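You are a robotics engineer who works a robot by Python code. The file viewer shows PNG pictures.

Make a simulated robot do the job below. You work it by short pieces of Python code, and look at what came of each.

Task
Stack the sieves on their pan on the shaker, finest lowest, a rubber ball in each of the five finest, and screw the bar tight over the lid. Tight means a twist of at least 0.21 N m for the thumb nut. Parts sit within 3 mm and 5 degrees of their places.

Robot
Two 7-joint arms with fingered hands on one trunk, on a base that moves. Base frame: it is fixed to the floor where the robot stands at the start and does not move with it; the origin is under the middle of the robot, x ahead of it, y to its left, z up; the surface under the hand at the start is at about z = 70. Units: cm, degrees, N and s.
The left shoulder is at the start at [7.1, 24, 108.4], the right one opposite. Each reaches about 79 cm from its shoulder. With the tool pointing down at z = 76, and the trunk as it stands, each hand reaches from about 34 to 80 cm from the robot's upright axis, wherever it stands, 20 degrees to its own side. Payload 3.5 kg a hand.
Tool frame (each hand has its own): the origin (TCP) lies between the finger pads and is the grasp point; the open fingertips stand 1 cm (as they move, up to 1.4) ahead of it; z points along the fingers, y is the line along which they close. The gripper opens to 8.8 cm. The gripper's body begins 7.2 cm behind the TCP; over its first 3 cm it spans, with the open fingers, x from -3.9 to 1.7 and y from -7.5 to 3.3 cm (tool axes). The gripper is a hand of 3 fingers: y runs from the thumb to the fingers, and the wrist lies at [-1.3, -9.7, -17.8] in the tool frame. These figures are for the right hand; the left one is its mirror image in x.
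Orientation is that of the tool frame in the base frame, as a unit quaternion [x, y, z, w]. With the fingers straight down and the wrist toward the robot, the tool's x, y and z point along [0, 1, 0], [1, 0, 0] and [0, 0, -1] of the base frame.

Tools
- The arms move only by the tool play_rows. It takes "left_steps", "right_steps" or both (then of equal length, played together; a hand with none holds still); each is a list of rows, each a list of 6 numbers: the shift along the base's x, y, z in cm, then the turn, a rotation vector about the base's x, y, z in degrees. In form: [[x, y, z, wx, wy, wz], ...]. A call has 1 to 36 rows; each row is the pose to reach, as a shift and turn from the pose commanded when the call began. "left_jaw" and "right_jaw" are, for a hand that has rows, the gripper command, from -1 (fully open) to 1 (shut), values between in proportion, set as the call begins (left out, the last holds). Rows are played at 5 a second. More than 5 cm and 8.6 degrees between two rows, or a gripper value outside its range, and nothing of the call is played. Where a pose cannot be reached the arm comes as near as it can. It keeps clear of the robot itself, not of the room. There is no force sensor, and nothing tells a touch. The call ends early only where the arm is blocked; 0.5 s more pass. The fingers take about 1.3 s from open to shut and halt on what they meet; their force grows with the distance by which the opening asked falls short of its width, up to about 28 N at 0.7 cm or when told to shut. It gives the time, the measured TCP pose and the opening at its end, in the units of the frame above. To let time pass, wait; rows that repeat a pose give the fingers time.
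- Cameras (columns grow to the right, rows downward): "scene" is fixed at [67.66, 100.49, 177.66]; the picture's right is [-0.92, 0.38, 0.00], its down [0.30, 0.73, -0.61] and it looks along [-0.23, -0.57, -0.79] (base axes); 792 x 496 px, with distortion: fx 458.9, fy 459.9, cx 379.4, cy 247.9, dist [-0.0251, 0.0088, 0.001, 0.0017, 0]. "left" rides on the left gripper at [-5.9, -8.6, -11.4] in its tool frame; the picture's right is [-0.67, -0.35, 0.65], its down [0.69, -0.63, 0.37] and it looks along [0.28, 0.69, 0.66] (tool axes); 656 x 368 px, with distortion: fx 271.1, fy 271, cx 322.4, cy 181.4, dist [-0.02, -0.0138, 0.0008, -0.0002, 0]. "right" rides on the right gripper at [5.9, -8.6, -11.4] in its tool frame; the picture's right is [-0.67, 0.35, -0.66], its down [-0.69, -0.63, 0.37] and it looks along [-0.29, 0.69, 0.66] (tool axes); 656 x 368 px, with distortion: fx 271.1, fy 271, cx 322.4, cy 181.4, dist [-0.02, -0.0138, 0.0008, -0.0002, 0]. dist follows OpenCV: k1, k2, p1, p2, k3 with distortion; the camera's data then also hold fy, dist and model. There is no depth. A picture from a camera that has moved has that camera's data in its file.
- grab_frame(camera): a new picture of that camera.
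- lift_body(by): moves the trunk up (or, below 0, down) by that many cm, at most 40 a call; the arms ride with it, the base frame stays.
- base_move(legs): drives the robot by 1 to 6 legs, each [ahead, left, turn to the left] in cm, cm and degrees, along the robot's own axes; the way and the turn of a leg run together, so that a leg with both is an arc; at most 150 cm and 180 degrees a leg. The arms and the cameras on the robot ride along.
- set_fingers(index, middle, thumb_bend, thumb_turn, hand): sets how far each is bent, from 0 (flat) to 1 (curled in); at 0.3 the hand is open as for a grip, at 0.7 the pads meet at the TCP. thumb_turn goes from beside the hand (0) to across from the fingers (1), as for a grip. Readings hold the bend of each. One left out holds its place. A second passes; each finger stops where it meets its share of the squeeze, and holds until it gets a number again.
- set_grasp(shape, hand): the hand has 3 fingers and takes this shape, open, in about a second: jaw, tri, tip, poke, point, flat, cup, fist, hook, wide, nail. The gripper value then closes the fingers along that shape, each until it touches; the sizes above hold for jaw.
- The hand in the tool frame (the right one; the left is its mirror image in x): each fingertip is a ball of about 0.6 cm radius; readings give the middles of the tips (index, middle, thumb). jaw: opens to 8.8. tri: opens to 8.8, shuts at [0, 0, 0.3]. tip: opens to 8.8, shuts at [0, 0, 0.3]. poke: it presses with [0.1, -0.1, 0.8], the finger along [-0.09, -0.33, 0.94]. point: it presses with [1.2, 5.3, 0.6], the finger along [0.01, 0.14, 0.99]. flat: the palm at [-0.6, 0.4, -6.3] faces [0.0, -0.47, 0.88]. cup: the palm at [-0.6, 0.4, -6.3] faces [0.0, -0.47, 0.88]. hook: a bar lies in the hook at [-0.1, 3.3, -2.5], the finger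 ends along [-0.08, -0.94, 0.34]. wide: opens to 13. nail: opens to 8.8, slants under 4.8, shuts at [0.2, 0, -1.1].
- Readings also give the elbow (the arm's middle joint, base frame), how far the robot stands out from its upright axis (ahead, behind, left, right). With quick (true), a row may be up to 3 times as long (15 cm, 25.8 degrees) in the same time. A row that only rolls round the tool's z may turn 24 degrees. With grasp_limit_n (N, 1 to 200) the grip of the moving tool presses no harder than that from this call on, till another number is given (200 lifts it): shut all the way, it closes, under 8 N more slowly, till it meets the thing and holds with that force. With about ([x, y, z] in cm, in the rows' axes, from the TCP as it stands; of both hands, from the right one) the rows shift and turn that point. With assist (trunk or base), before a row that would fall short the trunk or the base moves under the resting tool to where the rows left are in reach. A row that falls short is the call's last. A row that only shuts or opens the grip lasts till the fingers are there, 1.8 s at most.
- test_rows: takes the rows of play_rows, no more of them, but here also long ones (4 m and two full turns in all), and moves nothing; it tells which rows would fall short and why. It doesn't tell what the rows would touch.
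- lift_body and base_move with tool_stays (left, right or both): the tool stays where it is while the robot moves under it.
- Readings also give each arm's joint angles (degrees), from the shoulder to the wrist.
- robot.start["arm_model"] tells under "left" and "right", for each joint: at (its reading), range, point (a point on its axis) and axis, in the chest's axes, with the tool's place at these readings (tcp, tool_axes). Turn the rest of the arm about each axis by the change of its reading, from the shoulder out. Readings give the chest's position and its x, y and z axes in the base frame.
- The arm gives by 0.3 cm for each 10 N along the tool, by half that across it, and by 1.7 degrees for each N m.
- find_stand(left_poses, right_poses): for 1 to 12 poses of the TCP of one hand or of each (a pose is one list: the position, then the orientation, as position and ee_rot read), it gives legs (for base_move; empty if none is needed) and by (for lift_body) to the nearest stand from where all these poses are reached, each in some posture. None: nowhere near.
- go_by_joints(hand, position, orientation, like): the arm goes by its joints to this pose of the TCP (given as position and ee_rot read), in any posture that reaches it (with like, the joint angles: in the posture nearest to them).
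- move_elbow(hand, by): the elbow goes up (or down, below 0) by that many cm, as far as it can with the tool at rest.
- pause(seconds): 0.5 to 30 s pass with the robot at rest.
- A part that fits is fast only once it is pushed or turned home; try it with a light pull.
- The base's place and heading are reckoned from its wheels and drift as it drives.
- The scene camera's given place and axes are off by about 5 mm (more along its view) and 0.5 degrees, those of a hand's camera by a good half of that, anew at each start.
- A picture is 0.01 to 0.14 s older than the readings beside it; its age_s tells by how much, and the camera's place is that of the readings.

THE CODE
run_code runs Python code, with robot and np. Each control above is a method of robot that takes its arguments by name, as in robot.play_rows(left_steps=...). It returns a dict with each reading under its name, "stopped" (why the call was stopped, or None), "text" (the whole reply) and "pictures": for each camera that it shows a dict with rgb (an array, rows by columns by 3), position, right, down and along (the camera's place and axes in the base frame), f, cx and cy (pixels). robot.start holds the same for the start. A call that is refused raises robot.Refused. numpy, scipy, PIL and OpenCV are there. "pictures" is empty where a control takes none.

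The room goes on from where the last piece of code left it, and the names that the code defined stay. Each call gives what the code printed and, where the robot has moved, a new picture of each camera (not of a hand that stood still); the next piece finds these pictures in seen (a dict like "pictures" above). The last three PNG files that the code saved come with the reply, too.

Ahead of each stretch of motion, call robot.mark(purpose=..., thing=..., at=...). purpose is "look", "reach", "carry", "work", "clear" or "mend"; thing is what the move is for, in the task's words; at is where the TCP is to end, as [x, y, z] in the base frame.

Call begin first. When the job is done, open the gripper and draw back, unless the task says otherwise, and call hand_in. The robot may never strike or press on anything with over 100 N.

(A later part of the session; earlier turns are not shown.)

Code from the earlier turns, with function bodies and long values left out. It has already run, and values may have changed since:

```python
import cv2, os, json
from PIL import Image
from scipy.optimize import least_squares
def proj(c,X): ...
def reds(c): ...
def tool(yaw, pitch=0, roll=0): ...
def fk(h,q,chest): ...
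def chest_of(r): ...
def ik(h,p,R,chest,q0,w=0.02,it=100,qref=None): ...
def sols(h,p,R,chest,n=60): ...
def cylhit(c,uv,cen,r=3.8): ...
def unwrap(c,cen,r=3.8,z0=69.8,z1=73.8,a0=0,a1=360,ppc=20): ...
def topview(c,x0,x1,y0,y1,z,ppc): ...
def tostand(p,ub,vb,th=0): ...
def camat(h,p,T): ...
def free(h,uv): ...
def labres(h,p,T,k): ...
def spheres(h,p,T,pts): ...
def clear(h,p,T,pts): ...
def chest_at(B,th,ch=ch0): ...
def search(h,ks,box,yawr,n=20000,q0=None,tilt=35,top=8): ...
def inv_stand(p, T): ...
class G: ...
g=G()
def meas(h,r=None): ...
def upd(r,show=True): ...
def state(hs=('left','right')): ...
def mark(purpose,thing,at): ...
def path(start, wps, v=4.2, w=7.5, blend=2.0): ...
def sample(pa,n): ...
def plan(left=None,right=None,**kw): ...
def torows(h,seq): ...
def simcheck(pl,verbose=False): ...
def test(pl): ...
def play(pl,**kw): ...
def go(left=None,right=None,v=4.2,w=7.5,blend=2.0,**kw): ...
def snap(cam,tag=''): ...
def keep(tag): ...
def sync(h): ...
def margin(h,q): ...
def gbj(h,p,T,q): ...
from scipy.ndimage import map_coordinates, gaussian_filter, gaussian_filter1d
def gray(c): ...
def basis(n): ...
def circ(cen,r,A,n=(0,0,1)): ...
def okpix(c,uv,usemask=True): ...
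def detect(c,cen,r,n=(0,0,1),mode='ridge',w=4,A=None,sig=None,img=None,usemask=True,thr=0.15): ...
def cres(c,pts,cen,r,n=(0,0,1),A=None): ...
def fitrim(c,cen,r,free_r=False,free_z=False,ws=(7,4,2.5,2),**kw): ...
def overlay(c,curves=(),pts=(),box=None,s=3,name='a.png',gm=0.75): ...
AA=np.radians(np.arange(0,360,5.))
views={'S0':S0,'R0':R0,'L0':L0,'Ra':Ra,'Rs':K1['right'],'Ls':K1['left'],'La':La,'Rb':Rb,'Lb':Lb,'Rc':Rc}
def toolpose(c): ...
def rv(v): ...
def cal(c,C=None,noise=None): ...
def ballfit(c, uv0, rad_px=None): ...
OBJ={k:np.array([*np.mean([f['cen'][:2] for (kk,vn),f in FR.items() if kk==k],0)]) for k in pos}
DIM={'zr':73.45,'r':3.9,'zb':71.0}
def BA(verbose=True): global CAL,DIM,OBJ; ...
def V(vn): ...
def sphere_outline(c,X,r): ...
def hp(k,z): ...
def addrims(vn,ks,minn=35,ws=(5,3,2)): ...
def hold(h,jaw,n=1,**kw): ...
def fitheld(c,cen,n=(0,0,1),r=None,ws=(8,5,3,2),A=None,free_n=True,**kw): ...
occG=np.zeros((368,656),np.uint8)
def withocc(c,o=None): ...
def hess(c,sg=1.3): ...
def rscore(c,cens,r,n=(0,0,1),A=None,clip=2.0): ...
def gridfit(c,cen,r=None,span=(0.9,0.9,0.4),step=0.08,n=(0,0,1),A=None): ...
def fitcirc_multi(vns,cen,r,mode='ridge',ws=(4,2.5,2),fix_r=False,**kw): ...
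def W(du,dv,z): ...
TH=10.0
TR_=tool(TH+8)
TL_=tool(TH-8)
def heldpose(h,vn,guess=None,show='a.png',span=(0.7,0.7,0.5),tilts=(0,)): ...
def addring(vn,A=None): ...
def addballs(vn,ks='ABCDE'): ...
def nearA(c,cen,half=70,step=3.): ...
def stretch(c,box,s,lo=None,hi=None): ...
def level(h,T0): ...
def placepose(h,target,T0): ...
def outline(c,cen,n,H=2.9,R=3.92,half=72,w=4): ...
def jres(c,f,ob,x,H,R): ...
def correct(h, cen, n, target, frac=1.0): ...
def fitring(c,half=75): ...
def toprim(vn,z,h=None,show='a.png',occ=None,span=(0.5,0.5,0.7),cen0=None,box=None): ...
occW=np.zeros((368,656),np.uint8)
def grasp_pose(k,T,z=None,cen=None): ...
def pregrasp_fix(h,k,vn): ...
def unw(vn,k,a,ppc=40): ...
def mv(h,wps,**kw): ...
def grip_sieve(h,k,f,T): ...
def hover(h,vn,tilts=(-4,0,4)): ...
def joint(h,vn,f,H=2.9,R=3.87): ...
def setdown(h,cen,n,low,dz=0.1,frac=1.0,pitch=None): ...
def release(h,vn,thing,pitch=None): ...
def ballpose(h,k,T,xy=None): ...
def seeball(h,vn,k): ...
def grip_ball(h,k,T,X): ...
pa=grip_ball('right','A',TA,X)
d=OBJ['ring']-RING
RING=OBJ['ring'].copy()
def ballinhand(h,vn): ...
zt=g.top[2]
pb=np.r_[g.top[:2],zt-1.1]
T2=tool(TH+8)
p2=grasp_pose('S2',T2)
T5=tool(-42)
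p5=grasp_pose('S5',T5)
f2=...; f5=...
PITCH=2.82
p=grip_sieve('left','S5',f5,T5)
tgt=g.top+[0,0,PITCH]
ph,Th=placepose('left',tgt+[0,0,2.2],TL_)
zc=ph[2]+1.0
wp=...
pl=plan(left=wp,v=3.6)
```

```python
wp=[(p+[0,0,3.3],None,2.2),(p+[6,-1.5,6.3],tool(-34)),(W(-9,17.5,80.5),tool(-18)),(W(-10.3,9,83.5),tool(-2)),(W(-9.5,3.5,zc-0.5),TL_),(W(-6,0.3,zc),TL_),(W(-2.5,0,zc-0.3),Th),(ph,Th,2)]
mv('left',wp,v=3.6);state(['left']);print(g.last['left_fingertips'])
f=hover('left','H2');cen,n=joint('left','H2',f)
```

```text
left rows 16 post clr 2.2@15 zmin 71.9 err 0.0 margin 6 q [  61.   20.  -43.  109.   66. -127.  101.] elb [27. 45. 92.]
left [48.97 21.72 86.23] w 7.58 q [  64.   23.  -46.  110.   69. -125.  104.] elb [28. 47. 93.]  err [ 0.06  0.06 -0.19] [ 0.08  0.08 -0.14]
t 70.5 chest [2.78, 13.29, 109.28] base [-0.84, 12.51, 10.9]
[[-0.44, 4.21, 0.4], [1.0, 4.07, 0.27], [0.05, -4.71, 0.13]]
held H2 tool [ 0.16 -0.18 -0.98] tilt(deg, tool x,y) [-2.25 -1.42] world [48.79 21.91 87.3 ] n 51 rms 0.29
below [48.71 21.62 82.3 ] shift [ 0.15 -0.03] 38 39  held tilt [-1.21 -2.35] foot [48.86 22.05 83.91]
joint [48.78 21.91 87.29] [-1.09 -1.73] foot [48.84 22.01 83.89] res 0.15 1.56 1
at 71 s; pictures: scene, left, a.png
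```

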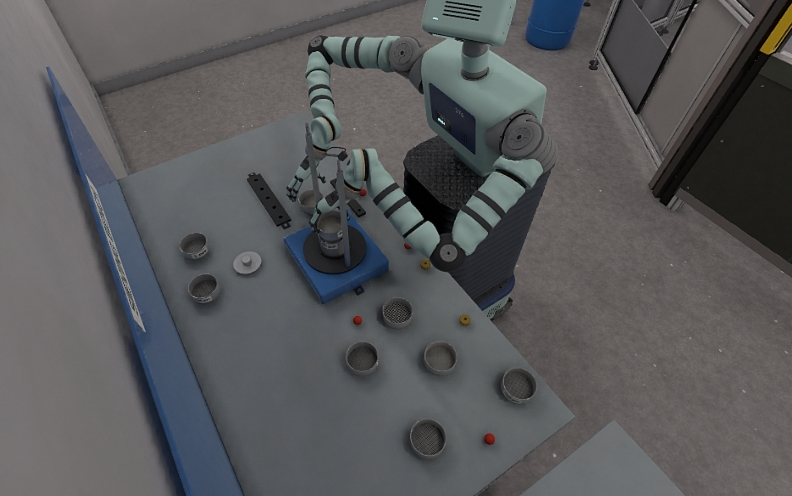

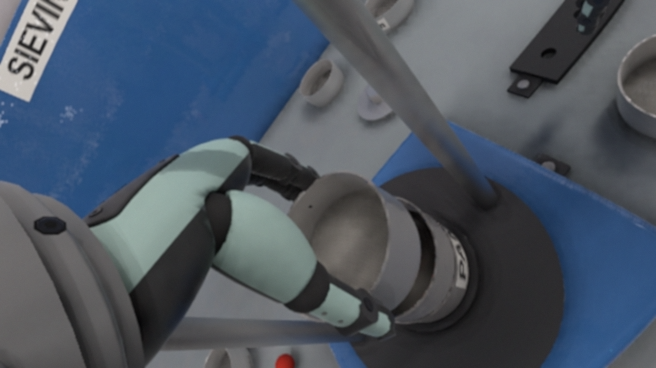

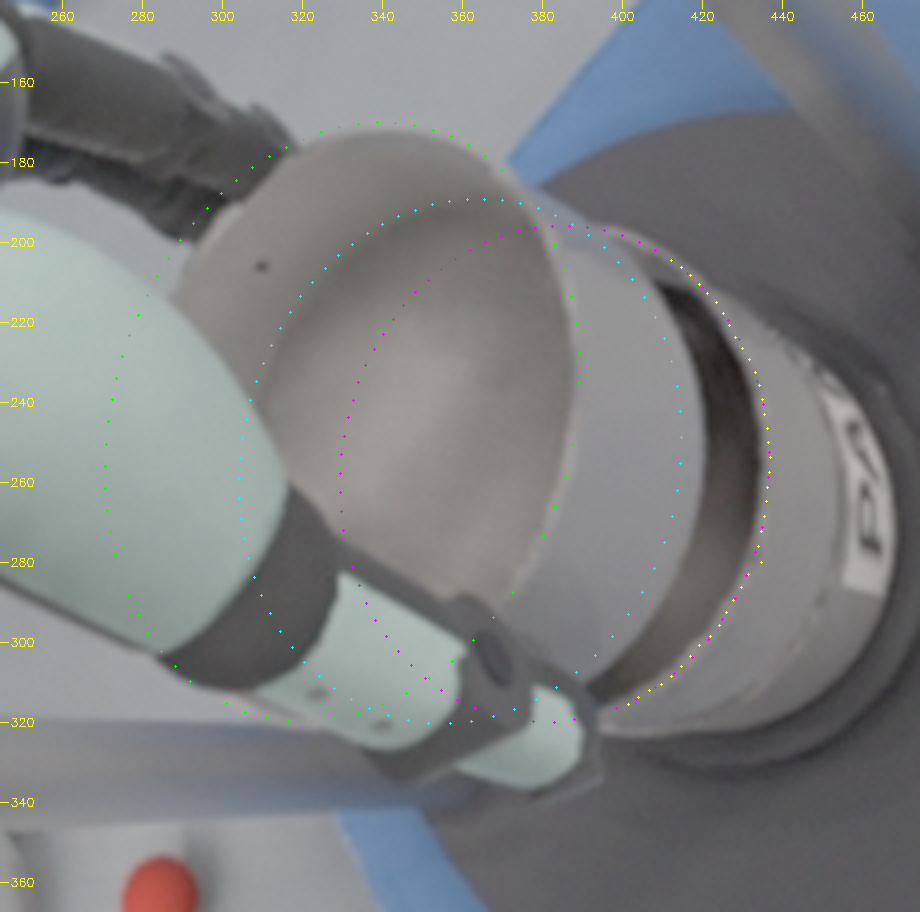

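```python
def chroma(c):
    if 'chroma' not in c:
        im=c['rgb'].astype(float);c['chroma']=gaussian_filter((im[...,0]-im[...,2])/(im.mean(2)+10)*100,0.7)
    return c['chroma']
def heldfit(h,vn,guess=None,show=True,H=2.9,R=3.87,occ=None,verbose=True):
    c=withocc(V(vn),occ);p,T=c['tp'];loc=np.array(g.held[h][0] if guess is None else guess);ch=chroma(c);best=[]
    for tx0 in (-8,-3,2,7):
        cen=p+T@loc;n=T@np.array([np.radians(tx0),0,-1]);n/=np.linalg.norm(n)
        for w in (7,4,2.5,1.8):
            nA=nearA(c,cen,62,3.);fA=nearA(c,cen,112,3.)+np.pi
            F=[(detect(c,cen,DIM['r'],n,w=w,A=nA),0,DIM['r'],1.0),
               (detect(c,cen-H*n,R,n,mode='edge',w=w+1,A=nearA(c,cen,58,3.),sig=0.8,thr=0.6),H,R,0.7),
               (detect(c,cen,3.96,n,mode='down',img=ch,w=w,A=fA,sig=1.2,thr=0.5),0,3.96,0.7)]
            def res(x):
                nn=n+np.r_[np.radians(x[3:5]),0];nn/=np.linalg.norm(nn);cc=cen+x[:3]
                out=[wt*cres(c,pt,cc-hh*nn,rr,nn,A_) for (pt,A_),hh,rr,wt in F if len(pt)]
                return np.concatenate(out+[(T.T@(cc-p)-loc)*[1.0,1.0,1.0],[np.degrees((T.T@nn)[1])*0.1]])
            s=least_squares(res,np.zeros(5),loss='cauchy',f_scale=0.35*max(1,w/3));cen=cen+s.x[:3];n=n+np.r_[np.radians(s.x[3:5]),0];n/=np.linalg.norm(n)
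        e=s.fun[:-4];best.append((np.sum(1/(1+(e/0.5)**2)),cen,n,F,e))
    best.sort(key=lambda b:-b[0]);sc,cen,n,F,e=best[0];lo=T.T@(cen-p);nl=T.T@n
    if verbose:print('heldfit',vn,'tool',lo,np.degrees(nl[:2]),'world',cen,np.degrees(n[:2]),'foot',cen-3.4*n,'n',[len(f_[0][0]) for f_ in F],'med %.2f'%np.median(np.abs(e)),[round(b[0]) for b in best])
    g.held[h]=(lo,nl)
    if show:overlay(c,[circ(cen,DIM['r'],AA,n),circ(cen-H*n,R,AA,n)],[f_[0][0] for f_ in F if len(f_[0][0])],(190,140,400,350) if h=='right' else (245,140,455,350),5,'a.png' if show is True else show,gm=0.55)
    return cen,n
keepheld=dict(g.held)
for vn in ['Rg','Ri','Rj','H1','D1']:heldfit('right',vn,guess=[0,-0.3,-0.9],show=False)
cen,n=heldfit('left','H2',guess=[0,-0.3,-0.9])
Image.fromarray(cv2.resize(np.clip(chroma(V('H2'))[140:350,245:455]*10+128,0,255).astype(np.uint8),None,fx=4,fy=4)).save('b.png')
```

```text
heldfit Rg tool [-0.22 -0.26 -1.15] [-0.1   0.69] world [72.67 -8.78 73.52] [0.9  0.22] foot [72.61 -8.79 70.12] n [25, 31, 28] med 0.28 [59, 59, 59, 44]
heldfit Ri tool [-0.14 -0.3  -1.04] [-4.46 -1.16] world [39.81 13.41 84.05] [ 0.67 -4.67] foot [39.77 13.69 80.66] n [25, 33, 25] med 0.20 [60, 60, 60, 52]
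heldfit Rj tool [-0.09 -0.44 -0.75] [ -0.85 -10.05] world [48.39 21.72 81.25] [-9.01 -0.72] foot [48.93 21.76 77.89] n [15, 36, 18] med 0.11 [55, 54, 54, 54]
heldfit H1 tool [ 0.01 -0.33 -1.04] [-2.9   0.48] world [48.42 21.67 84.63] [ 1.58 -2.55] foot [48.32 21.82 81.24] n [27, 31, 21] med 0.28 [54, 54, 54, 54]
heldfit D1 tool [-0.02 -0.34 -1.05] [-1.65 -0.05] world [48.54 21.63 82.49] [-1.51 -0.06] foot [48.63 21.63 79.09] n [27, 26, 22] med 0.17 [54, 54, 54, 54]
heldfit H2 tool [ 0.14 -0.26 -0.75] [2.54 1.45] world [48.71 21.89 87.08] [1.5  2.52] foot [48.62 21.74 83.68] n [27, 31, 30] med 0.32 [58, 58, 58, 58]
at 71 s; pictures: a.png, b.png
```

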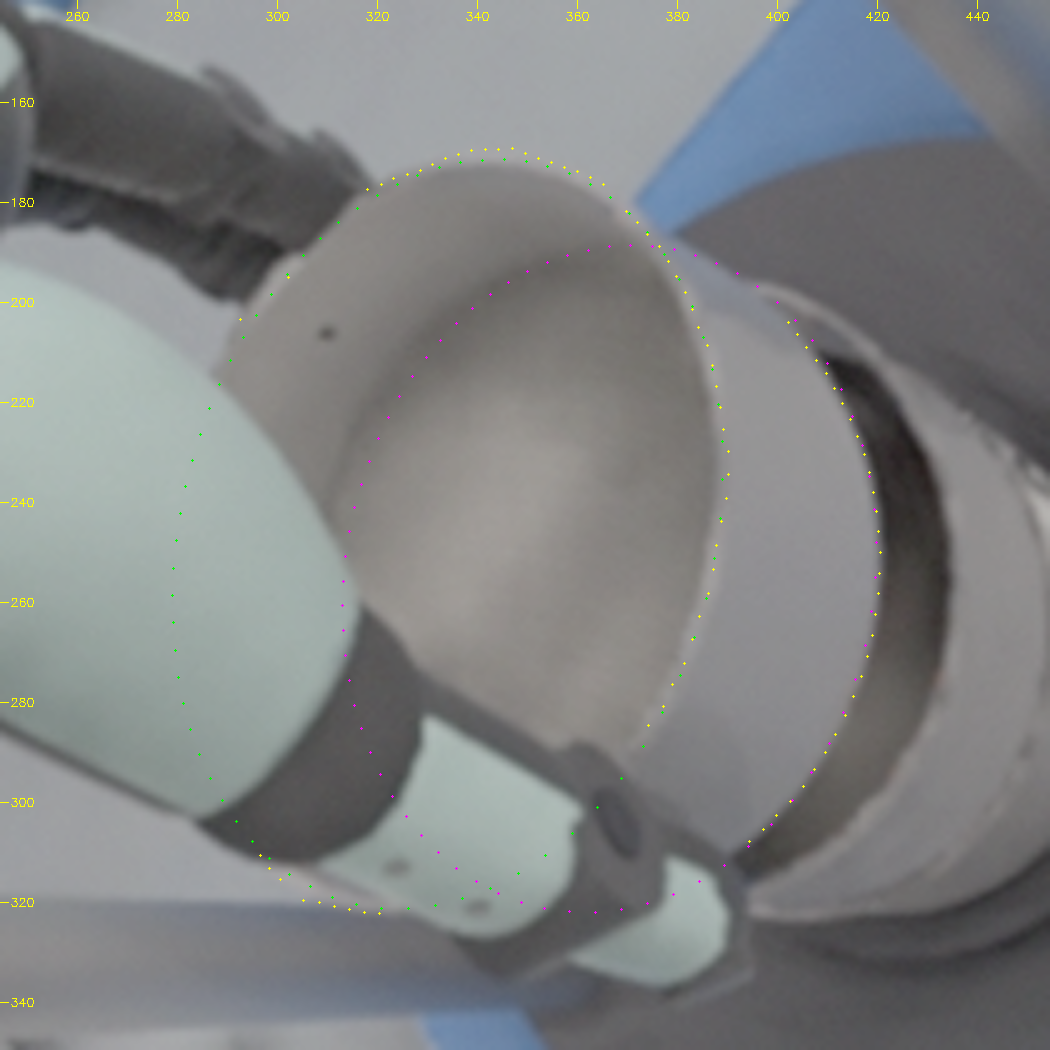

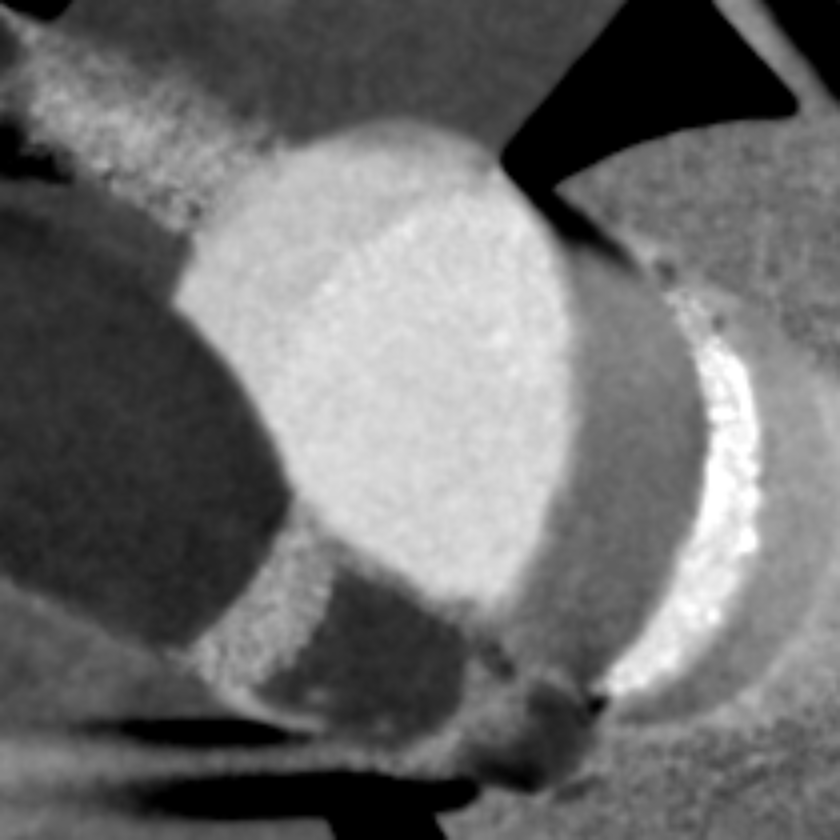

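```python
low=0.7*f['low']+0.3*g.top
p,T=setdown('left',cen,n,low)
views['D2']=snap('left','down');cen,n=heldfit('left','D2');print(cen-g.top)
```

```text
left [48.9  21.52 84.53] w 7.57 q [  63.   22.  -49.  109.   64. -124.  104.] elb [27. 46. 92.]  err [ 0.02  0.09 -0.03] [-0.15  0.33 -0.05]
t 71.8 chest [2.76, 13.27, 109.28] base [-0.84, 12.51, 10.9]
heldfit D2 tool [ 0.17 -0.19 -0.77] [0.3  0.68] world [48.71 21.64 85.31] [-0.47 -2.06] foot [48.74 21.76 81.91] n [26, 28, 34] med 0.22 [65, 65, 65, 65]
[ 0.15 -0.    3.01]
at 72 s; pictures: scene, left, a.png
```

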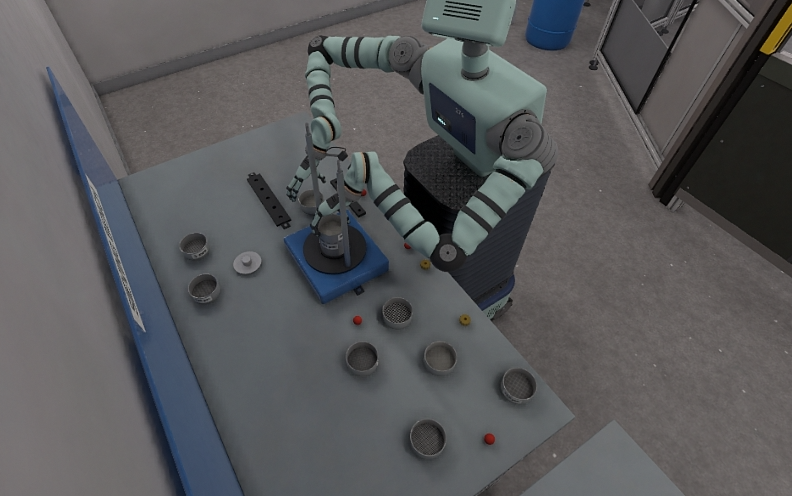

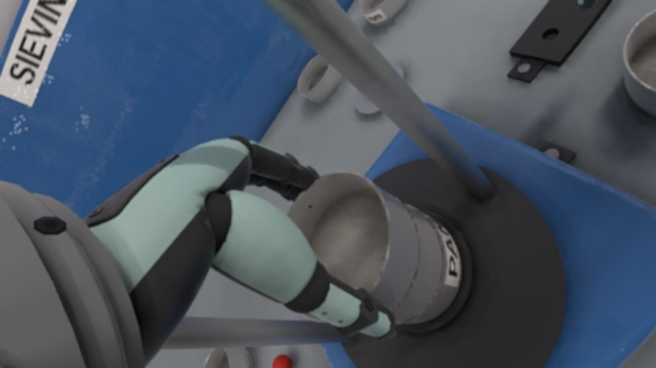

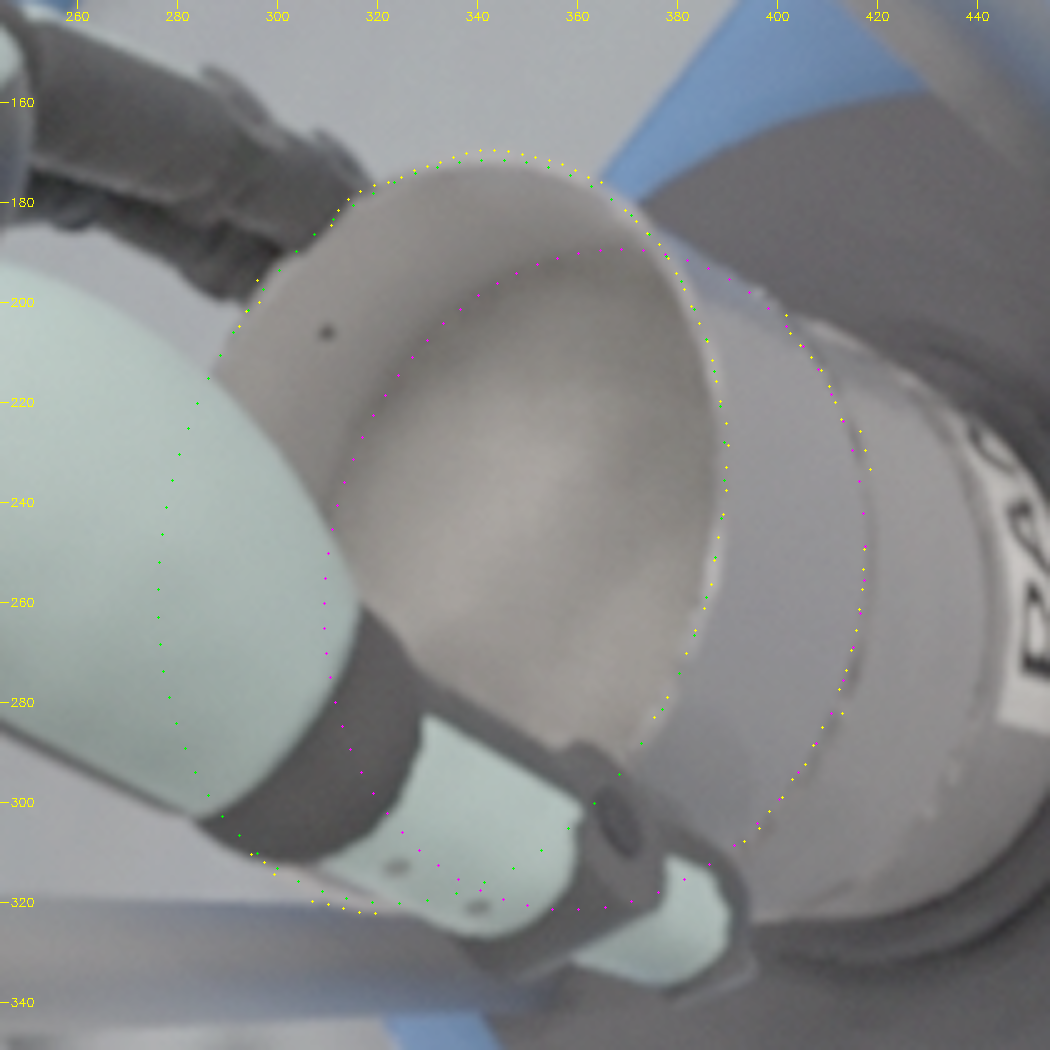

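```python
def release(h,vn,thing,pitch=None):
    mark('clear',thing,g.cmd[h][0]+[0,0,4]);hold(h,-0.62)
    views[vn]=snap(h,vn);c=V(vn);p,T=c['tp'];tgt=g.top+[0,0,pitch or PITCH]
    cen,n=heldfit(h,vn,guess=T.T@(tgt-p),occ=occW,H=2.8,R=3.93);print('step',cen-g.top,'tilt',np.degrees(n[:2]))
    return cen,n
cen,n=release('left','E2','90 µm sieve')
ok=abs(cen[2]-g.top[2]-PITCH)<0.25 and np.degrees(np.hypot(*n[:2]))<2.5
print(ok)
if ok:
    g.top=np.r_[g.top[:2],g.top[2]+PITCH];zt=g.top[2]
    TD=tool(TH-5);pd=ballpose('left','D',TD);p0=g.cmd['left'][0]
    mark('reach','rubber ball',pd)
    mv('left',[(p0+[0,0,4],None,2.5),(W(-8,0.5,zt+3.3),TL_),(W(-10.6,6,zt+1.5),TL_),(W(-9.8,12,83),TL_),(W(-2,19.5,81),TD),(pd+[0,0,7],TD,2.5)],v=3.8);state(['left'])
    X=seeball('left','L_D','D')
```

```text
left w 10.64 [[-0.51, 5.8, -0.29], [1.04, 5.9, -0.1], [-0.05, -6.02, -0.26]] [0.25, 0.24, 0.06, 1.0] t 73.4
heldfit E2 tool [ 0.24 -0.16 -0.39] [2.33 1.12] world [48.71 21.8  85.02] [-0.18  0.  ] foot [48.72 21.8  81.62] n [32, 32, 33] med 0.17 [72, 72, 72, 72]
step [0.15 0.16 2.73] tilt [-0.18  0.  ]
True
left rows 16 post clr 2.6@7 zmin 77.2 err 0.0 margin 5 q [ 41.  45. -29. 106.  58. -90.  67.] elb [16. 58. 91.]
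left [50.22 43.42 78.8 ] w 10.15 q [ 45.  50. -36. 107.  60. -87.  71.] elb [17. 60. 93.]  err [-0.03 -0.07  0.28] [-0.01  0.16  0.03]
t 77.1 chest [2.69, 13.15, 109.39] base [-0.84, 12.51, 10.9]
D seen [50.2  43.6  71.19] expected [50.24 43.61] rad 1.15
at 77 s; pictures: scene, left, a.png
```

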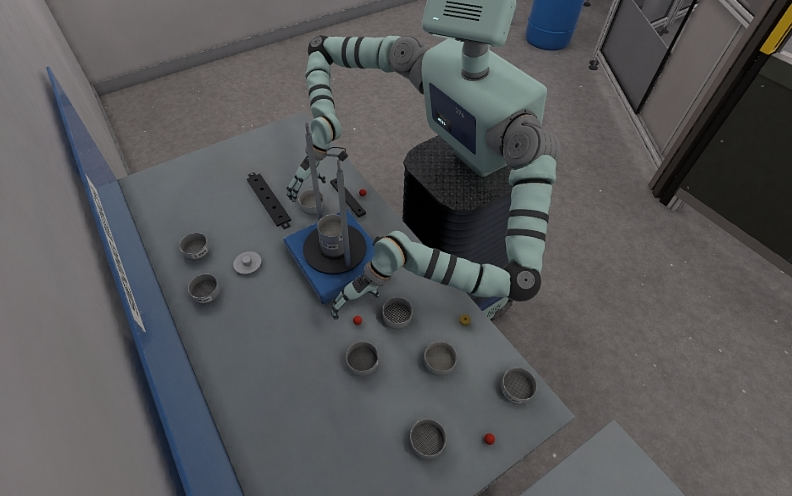

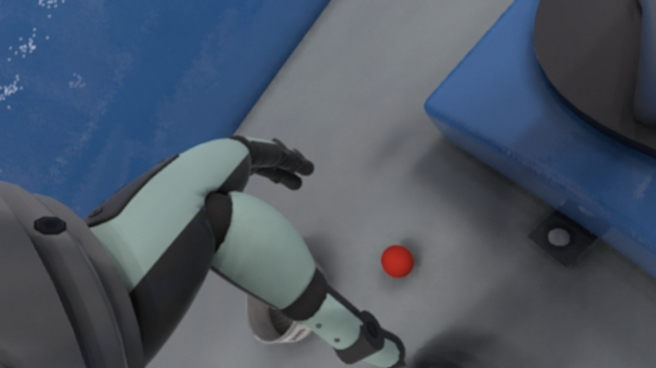

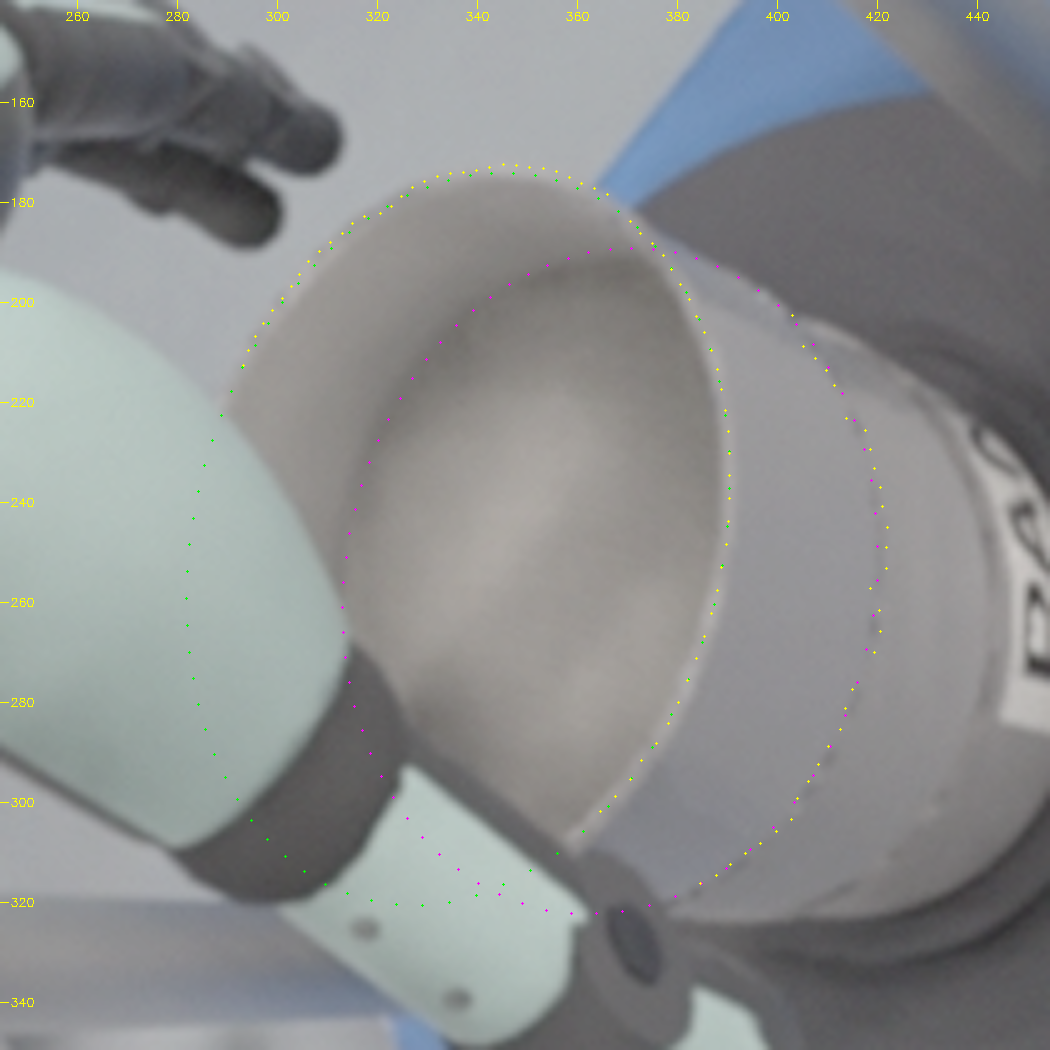

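```python
g.top[2]=85.08;PITCH=2.8;zt=g.top[2]
pd=grip_ball('left','D',TD,X);assert 1.3<g.last['left_width']<2.6
pb=np.r_[g.top[:2],zt-1.1]
mark('carry','rubber ball',pb)
mv('left',[(pd+[0,0,5.5],None,2.5),(W(-3,19,81),TD),(W(-9,11.5,84),TL_),(W(-9.5,5,zt+3),TL_),(W(-6,0.3,zt+4.5),TL_),(pb+[0,0,5],TL_),(pb,TL_,1.5)],v=3.8);state(['left']);print(g.last['left_fingertips'])
b=ballinhand('left','B2')
```

```text
4.95 [[-0.5, 2.97, 0.39], [0.83, 3.02, 0.34], [-0.02, -3.11, 0.33]]
left w 1.48 [[-0.44, 1.27, 0.44], [0.81, 1.43, 0.25], [-0.03, -1.87, 0.33]] [0.63, 0.63, 0.62, 1.0] t 81.3
left [50.3  43.42 71.58] w 1.48 q [ 41.  46. -39.  99.  48. -76.  66.] elb [15. 58. 90.]  err [ 0.07 -0.06  0.06] [0.08 0.08 0.03]
t 81.3 chest [2.69, 13.15, 109.39] base [-0.84, 12.51, 10.9]
left rows 18 post clr 1.6@8 zmin 70.8 err 0.0 margin 6 q [  61.   23.  -48.  109.   63. -121.  102.] elb [27. 47. 92.]
left [48.59 21.63 84.19] w 1.29 q [  63.   24.  -50.  110.   65. -120.  104.] elb [27. 47. 93.]  err [ 0.03 -0.01  0.21] [ 0.08 -0.08  0.11]
t 85.6 chest [2.65, 13.15, 109.24] base [-0.84, 12.51, 10.9]
[[-0.37, 1.15, 0.44], [0.89, 1.33, 0.37], [-0.09, -1.8, 0.35]]
ball px [335.01 239.52] 907 expected [337.84 239.9 ]
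at 86 s; pictures: scene, left
```

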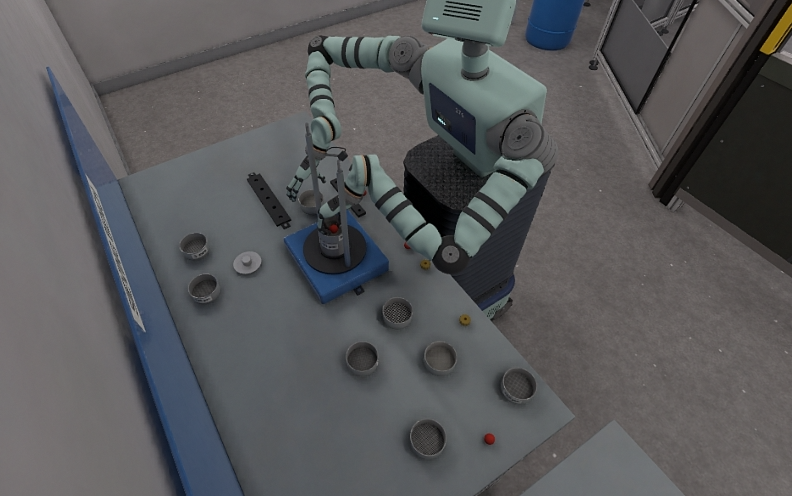

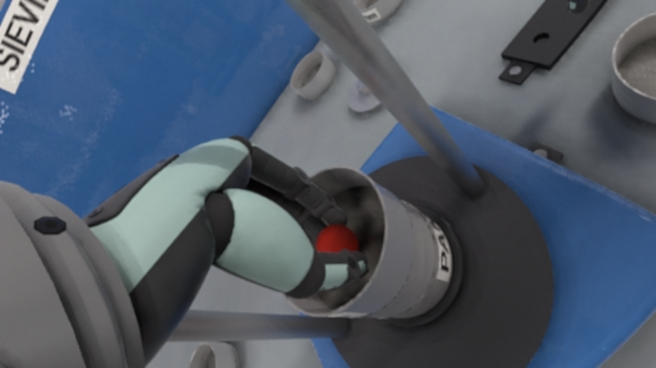

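```python
mark('clear','rubber ball',pb+[0,0,5]);hold('left',0.46)
mv('left',[(pb+[0,0,5],None,2.2),(W(-8,1,zt+4),TL_),(W(-10.3,6.5,zt+1.5),TL_)],v=3.8)
views['B2b']=snap('left','ball in');print(reds(V('B2b')))
T8=tool(TH);p8=grasp_pose('S8',T8)
mark('reach','250 µm sieve',p8)
mv('left',[(W(-9.6,12,zt-1.5),TL_),(W(-4.5,21,81),TL_),(W(-4.5,32,80),T8),(p8+[0,-3,6],T8),(p8+[0,0,4.5],T8,2.5)],v=4,jaw=-0.62)
f8=pregrasp_fix('left','S8','L_S8')
mark('reach','125 µm sieve',p2)
p=grip_sieve('right','S2',f2,T2);assert 7.5<g.last['right_width']<8.6
def hoverpose(h):
    g.held[h]=(np.array([0.0,-0.3,-0.9]),np.array([0,0,-1.]))
    ph,Th=placepose(h,g.top+[0,0,PITCH+2.2],TR_ if h=='right' else TL_);return ph,Th,ph[2]+1.0
def tail(h,zc,ph,Th):
    s=-1 if h=='right' else 1;T=TR_ if h=='right' else TL_
    return [(W(-9.6,s*3.5,zc-0.5),T),(W(-6,s*0.3,zc),T),(W(-2.5,0,zc-0.3),Th),(ph,Th,2)]
def hover2(h,vn):
    views[vn]=snap(h,vn);cen,n=heldfit(h,vn);c=withocc(V(vn))
    A=nearA(c,g.top,66,3.);pts,A_=detect(c,g.top,DIM['r'],w=4,A=A)
    s=least_squares(lambda x:np.r_[cres(c,pts,g.top+np.r_[x,0],DIM['r'],A=A_),x*3],[0,0],loss='cauchy',f_scale=0.3)
    low=g.top+np.r_[s.x,0];print('below',low,'shift',s.x,(np.abs(s.fun[:-2])<0.7).sum(),len(pts),'tips',g.last[h+'_fingertips'])
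    return cen,n,0.7*low+0.3*g.top
ph,Th,zc=hoverpose('right')
mark('carry','125 µm sieve',ph-[0,0,2.2])
mv('right',[(p+[0,0,3.5],None,2.2),(W(-4.5,-20,80),TR_),(W(-9,-13.5,82.5),tool(TH+14)),(W(-10.4,-8,zc-5),tool(TH+12))]+tail('right',zc,ph,Th),v=3.6);state(['right'])
cen,n,low=hover2('right','H3')
```

```text
left w 3.57 [[-0.58, 2.43, 0.28], [0.89, 2.43, 0.31], [0.0, -2.22, 0.12]] [0.54, 0.54, 0.53, 1.0] t 87.3
left rows 8 post clr 2.3@0 zmin 83.2 err 0.0 margin 6 q [  56.   36.  -49.  138.   83. -142.  127.] elb [23. 53. 92.]
[(array([339.78, 108.19]), np.int32(574))]
left rows 13 post clr 2.4@1 zmin 75.9 err 0.0 margin 5 q [  6.  86. -17. 115.  61. -47.  56.] elb [ -0.  67. 105.]
S8 seen [35.34 61.96 73.45] 68 0.31 expected [35.33 61.92 73.6 ]
right w 7.49 [[0.61, 4.19, 0.31], [-0.89, 4.19, 0.36], [-0.08, -4.65, 0.14]] [0.38, 0.37, 0.33, 0.98] t 95.6
Traceback (most recent call last):
  File "code56", line 10, in <module>
    p=grip_sieve('right','S2',f2,T2);assert 7.5<g.last['right_width']<8.6
                                            ^^^^^^^^^^^^^^^^^^^^^^^^^^^^^
AssertionError
at 96 s; pictures: scene, right, left
```

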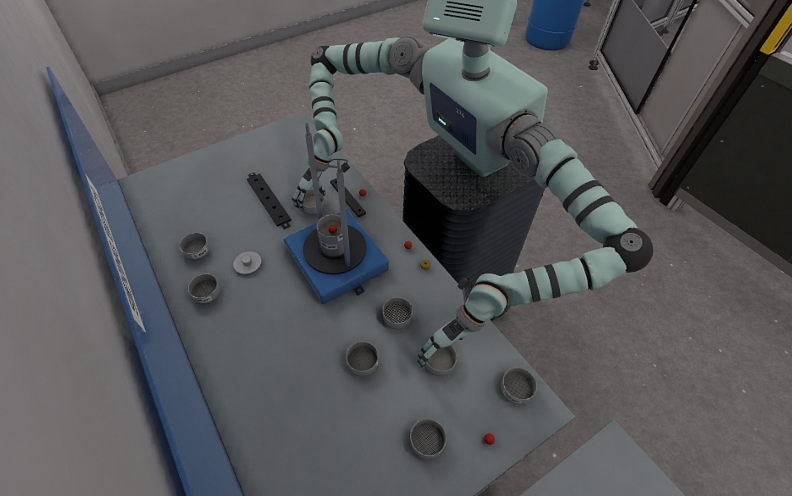

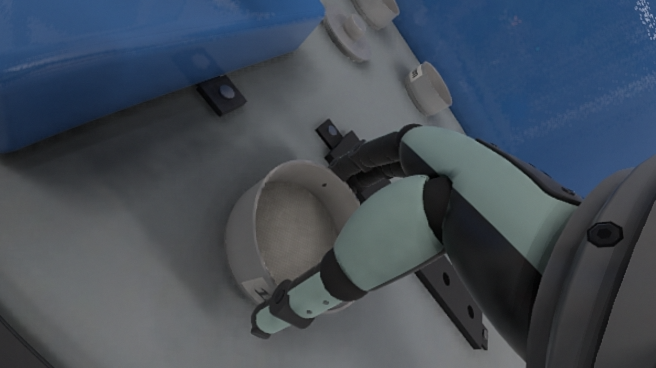

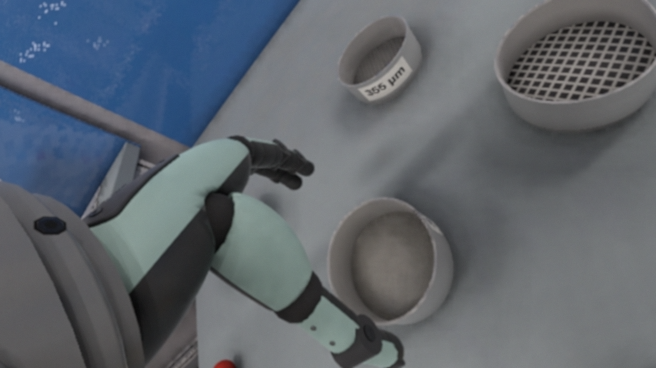

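```python
p=g.cmd['right'][0]
def hoverpose(h):
    g.held[h]=(np.array([0.0,-0.3,-0.9]),np.array([0,0,-1.]))
    ph,Th=placepose(h,g.top+[0,0,PITCH+2.2],TR_ if h=='right' else TL_);return ph,Th,ph[2]+1.0
def tail(h,zc,ph,Th):
    s=-1 if h=='right' else 1;T=TR_ if h=='right' else TL_
    return [(W(-9.8,s*3.5,zc-0.5),T),(W(-6,s*0.3,zc),T),(W(-2.5,0,zc-0.3),Th),(ph,Th,2)]
def hover2(h,vn):
    views[vn]=snap(h,vn);cen,n=heldfit(h,vn);c=withocc(V(vn))
    A=nearA(c,g.top,66,3.);pts,A_=detect(c,g.top,DIM['r'],w=4,A=A)
    s=least_squares(lambda x:np.r_[cres(c,pts,g.top+np.r_[x,0],DIM['r'],A=A_),x*3],[0,0],loss='cauchy',f_scale=0.3)
    low=g.top+np.r_[s.x,0];print('below',low,'shift',s.x,(np.abs(s.fun[:-2])<0.7).sum(),len(pts),'tips',g.last[h+'_fingertips'])
    return cen,n,0.7*low+0.3*g.top
ph,Th,zc=hoverpose('right')
mark('carry','125 µm sieve',ph-[0,0,2.2])
mv('right',[(p+[0,0,3.5],None,2.2),(W(-4.5,-20,80),TR_),(W(-9,-13.5,82.5),tool(TH+14)),(W(-10.4,-8,zc-5),tool(TH+12))]+tail('right',zc,ph,Th),v=3.6);state(['right'])
cen,n,low=hover2('right','H3')
```

```text
right rows 15 post clr 1.9@14 zmin 71.8 err 0.0 margin 3 q [  82.   35.  -63.  111.   80. -113.  116.] elb [ 42. -11. 103.]
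right [49.07 21.59 89.16] w 7.27 q [  84.   37.  -65.  112.   80. -110.  116.] elb [ 42. -11. 105.]  err [ 0.22 -0.15 -0.02] [0.07 0.09 0.3 ]
t 99.3 chest [2.58, 13.37, 109.31] base [-0.84, 12.51, 10.9]
heldfit H3 tool [ 0.07 -0.45 -1.29] [0.01 2.6 ] world [48.55 21.55 90.52] [2.58 0.7 ] foot [48.4  21.51 87.13] n [27, 28, 21] med 0.20 [60, 60, 60, 60]
below [48.39 21.67 85.08] shift [-0.17  0.03] 17 24 tips [[0.51, 4.1, 0.29], [-0.98, 4.08, 0.41], [-0.08, -4.54, 0.1]]
at 99 s; pictures: scene, right, a.png
```

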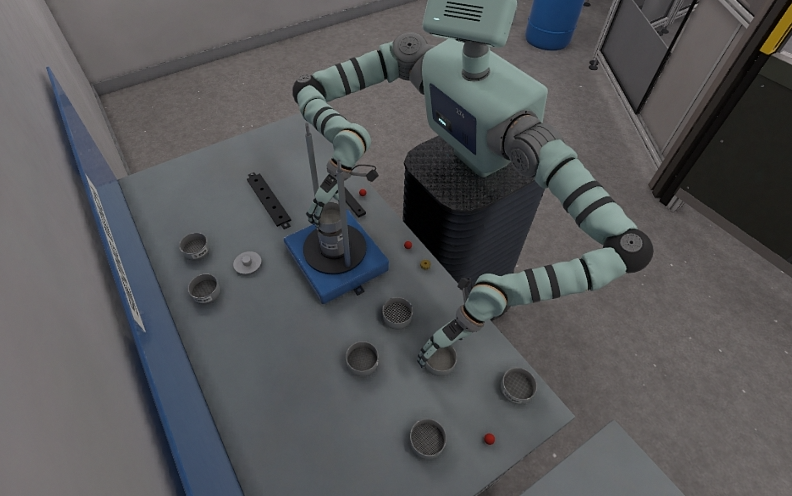

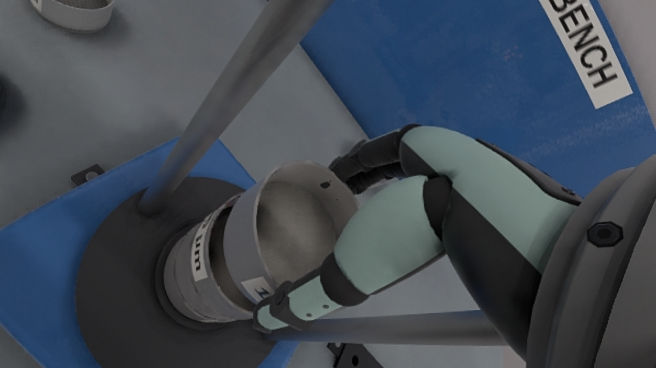

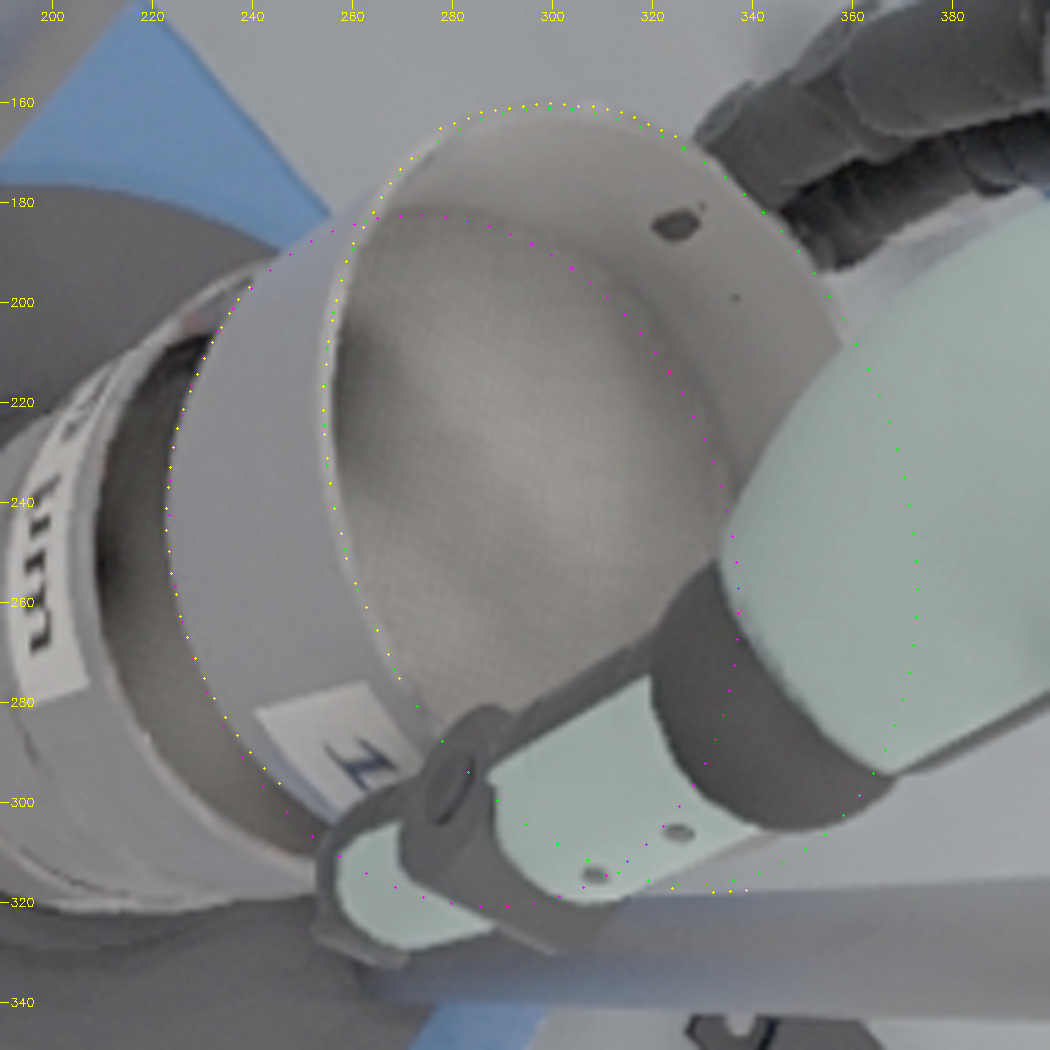

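```python
Image.fromarray(stretch(views['H3'],(290,280,380,335),12,60,150)).save('b.png')
occG2=occG.copy();cv2.rectangle(occG2,(290,280),(400,367),1,-1)
cen,n=heldfit('right','H3',guess=[0,-0.3,-0.9],occ=occG2)
```

```text
heldfit H3 tool [ 0.05 -0.34 -1.13] [-0.48  2.11] world [48.66 21.57 90.36] [2.26 0.07] foot [48.53 21.56 86.97] n [26, 31, 19] med 0.24 [57, 57, 57, 57]
at 99 s; pictures: b.png, a.png
```

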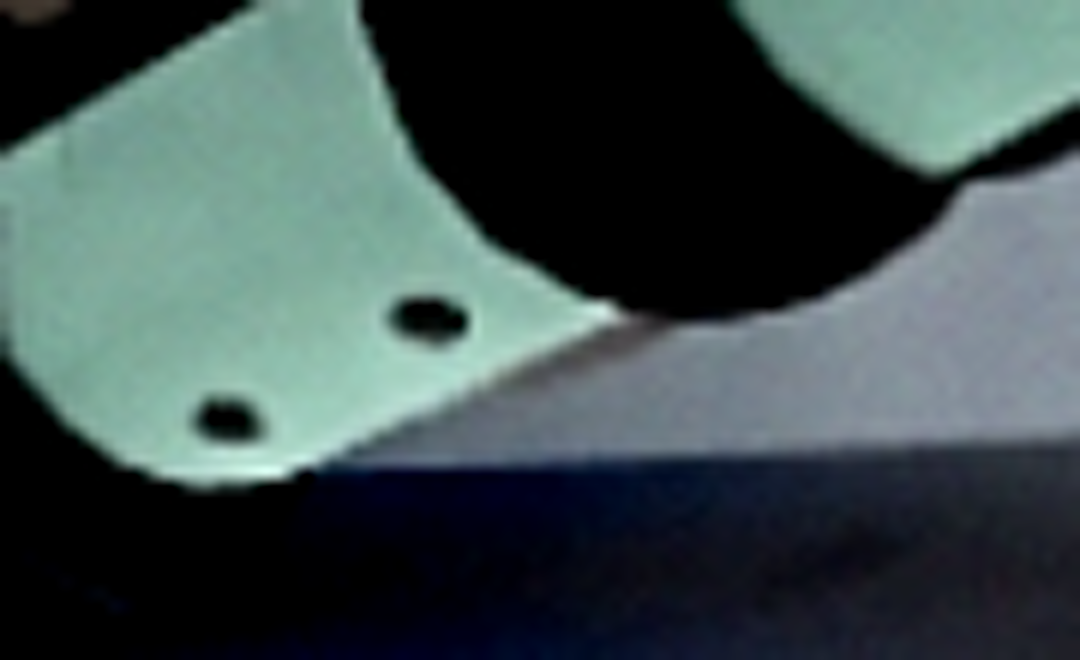

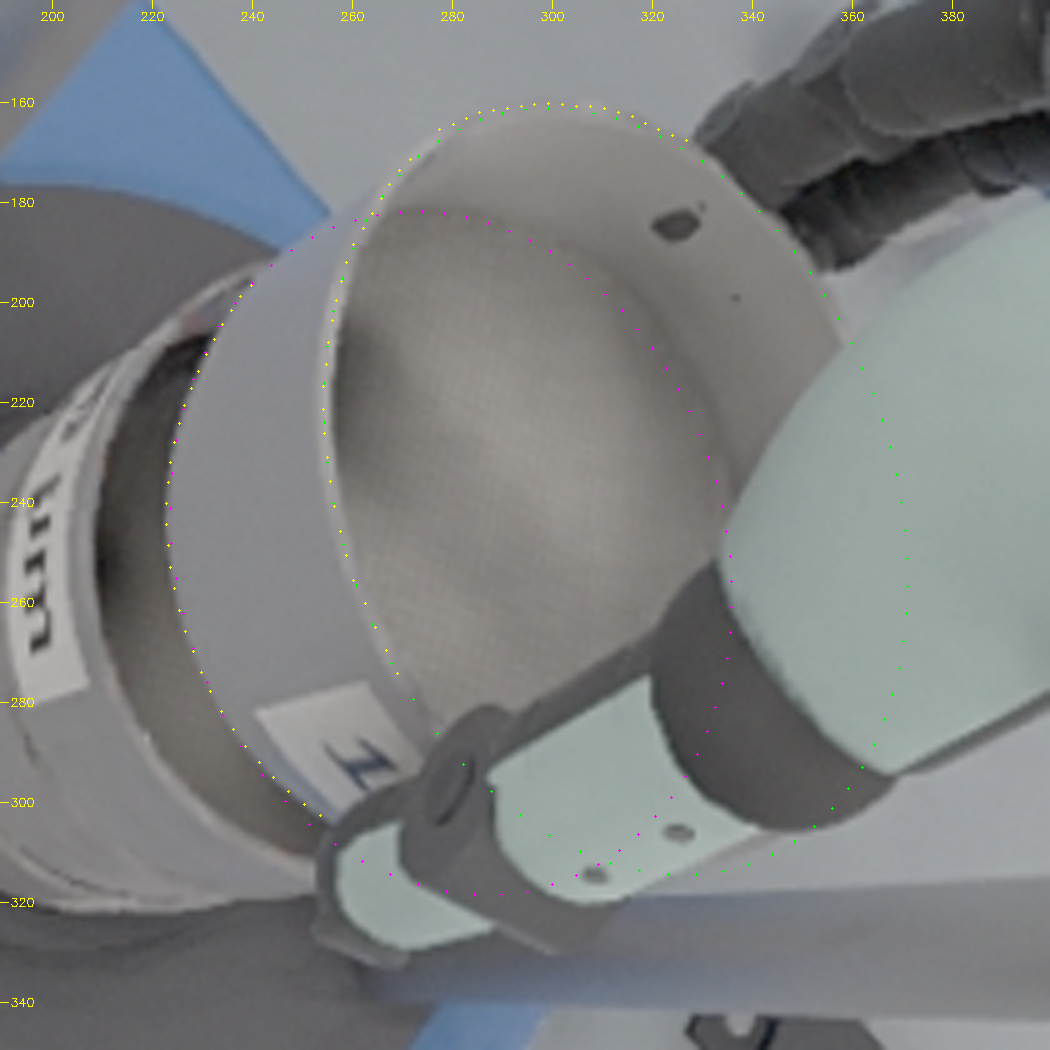

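```python
def heldfit(h,vn,guess=None,show=True,H=2.9,R=3.87,occ=None,verbose=True,extra=None):
    c=withocc(V(vn),occ);p,T=c['tp'];loc=np.array(g.held[h][0] if guess is None else guess);ch=chroma(c);best=[]
    for tx0,ty0 in ((-8,0),(-3,0),(2,0),(7,0),(-2,4),(3,4),(0,-4)):
        cen=p+T@loc;n=T@np.array([np.radians(tx0),np.radians(ty0),-1]);n/=np.linalg.norm(n)
        for w in (6,4,2.5,1.8):
            nA=nearA(c,cen,62,3.);fA=nearA(c,cen,112,3.)+np.pi
            F=[(detect(c,cen,DIM['r'],n,w=w,A=nA),0,DIM['r'],1.0),
               (detect(c,cen-H*n,R,n,mode='edge',w=w+1,A=nearA(c,cen,58,3.),sig=0.8,thr=0.6),H,R,0.7),
               (detect(c,cen,3.96,n,mode='down',img=ch,w=w,A=fA,sig=1.2,thr=0.5),0,3.96,0.7)]
            def res(x):
                nn=n+np.r_[np.radians(x[3:5]),0];nn/=np.linalg.norm(nn);cc=cen+x[:3]
                out=[wt*cres(c,pt,cc-hh*nn,rr,nn,A_) for (pt,A_),hh,rr,wt in F if len(pt)]
                if extra is not None:out+=[0.25*cres(c,np.array(extra,float),cc,3.96,nn)]*12
                return np.concatenate(out+[(T.T@(cc-p)-loc)*[1.0,1.0,1.0],[np.degrees((T.T@nn)[1])*0.1]])
            s=least_squares(res,np.zeros(5),loss='cauchy',f_scale=0.35*max(1,w/3));cen=cen+s.x[:3];n=n+np.r_[np.radians(s.x[3:5]),0];n/=np.linalg.norm(n)
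        e=s.fun[:-4];best.append((np.sum(1/(1+(e/0.5)**2)),cen,n,F,e))
    best.sort(key=lambda b:-b[0]);sc,cen,n,F,e=best[0];lo=T.T@(cen-p);nl=T.T@n
    if verbose:print('heldfit',vn,'tool',lo,np.degrees(nl[:2]),'world',cen,np.degrees(n[:2]),'foot',cen-3.4*n,'n',[len(f_[0][0]) for f_ in F],'med %.2f'%np.median(np.abs(e)),[round(b[0]) for b in best])
    g.held[h]=(lo,nl)
    if show:overlay(c,[circ(cen,DIM['r'],AA,n),circ(cen-H*n,R,AA,n)],[f_[0][0] for f_ in F if len(f_[0][0])],(190,140,400,350) if h=='right' else (245,140,455,350),5,'a.png' if show is True else show,gm=0.55)
    return cen,n
cen,n=heldfit('right','H3',guess=[0,-0.3,-0.9],occ=occG2,extra=[(332,311.7),(339.5,309.8),(344.5,307.2)])
```

```text
heldfit H3 tool [ 0.01 -0.17 -0.83] [-1.96  1.67] world [48.84 21.59 90.06] [ 2.31 -1.47] foot [48.7  21.68 86.67] n [27, 32, 19] med 0.20 [88, 88, 88, 88, 88, 88, 82]
at 99 s; pictures: a.png
```

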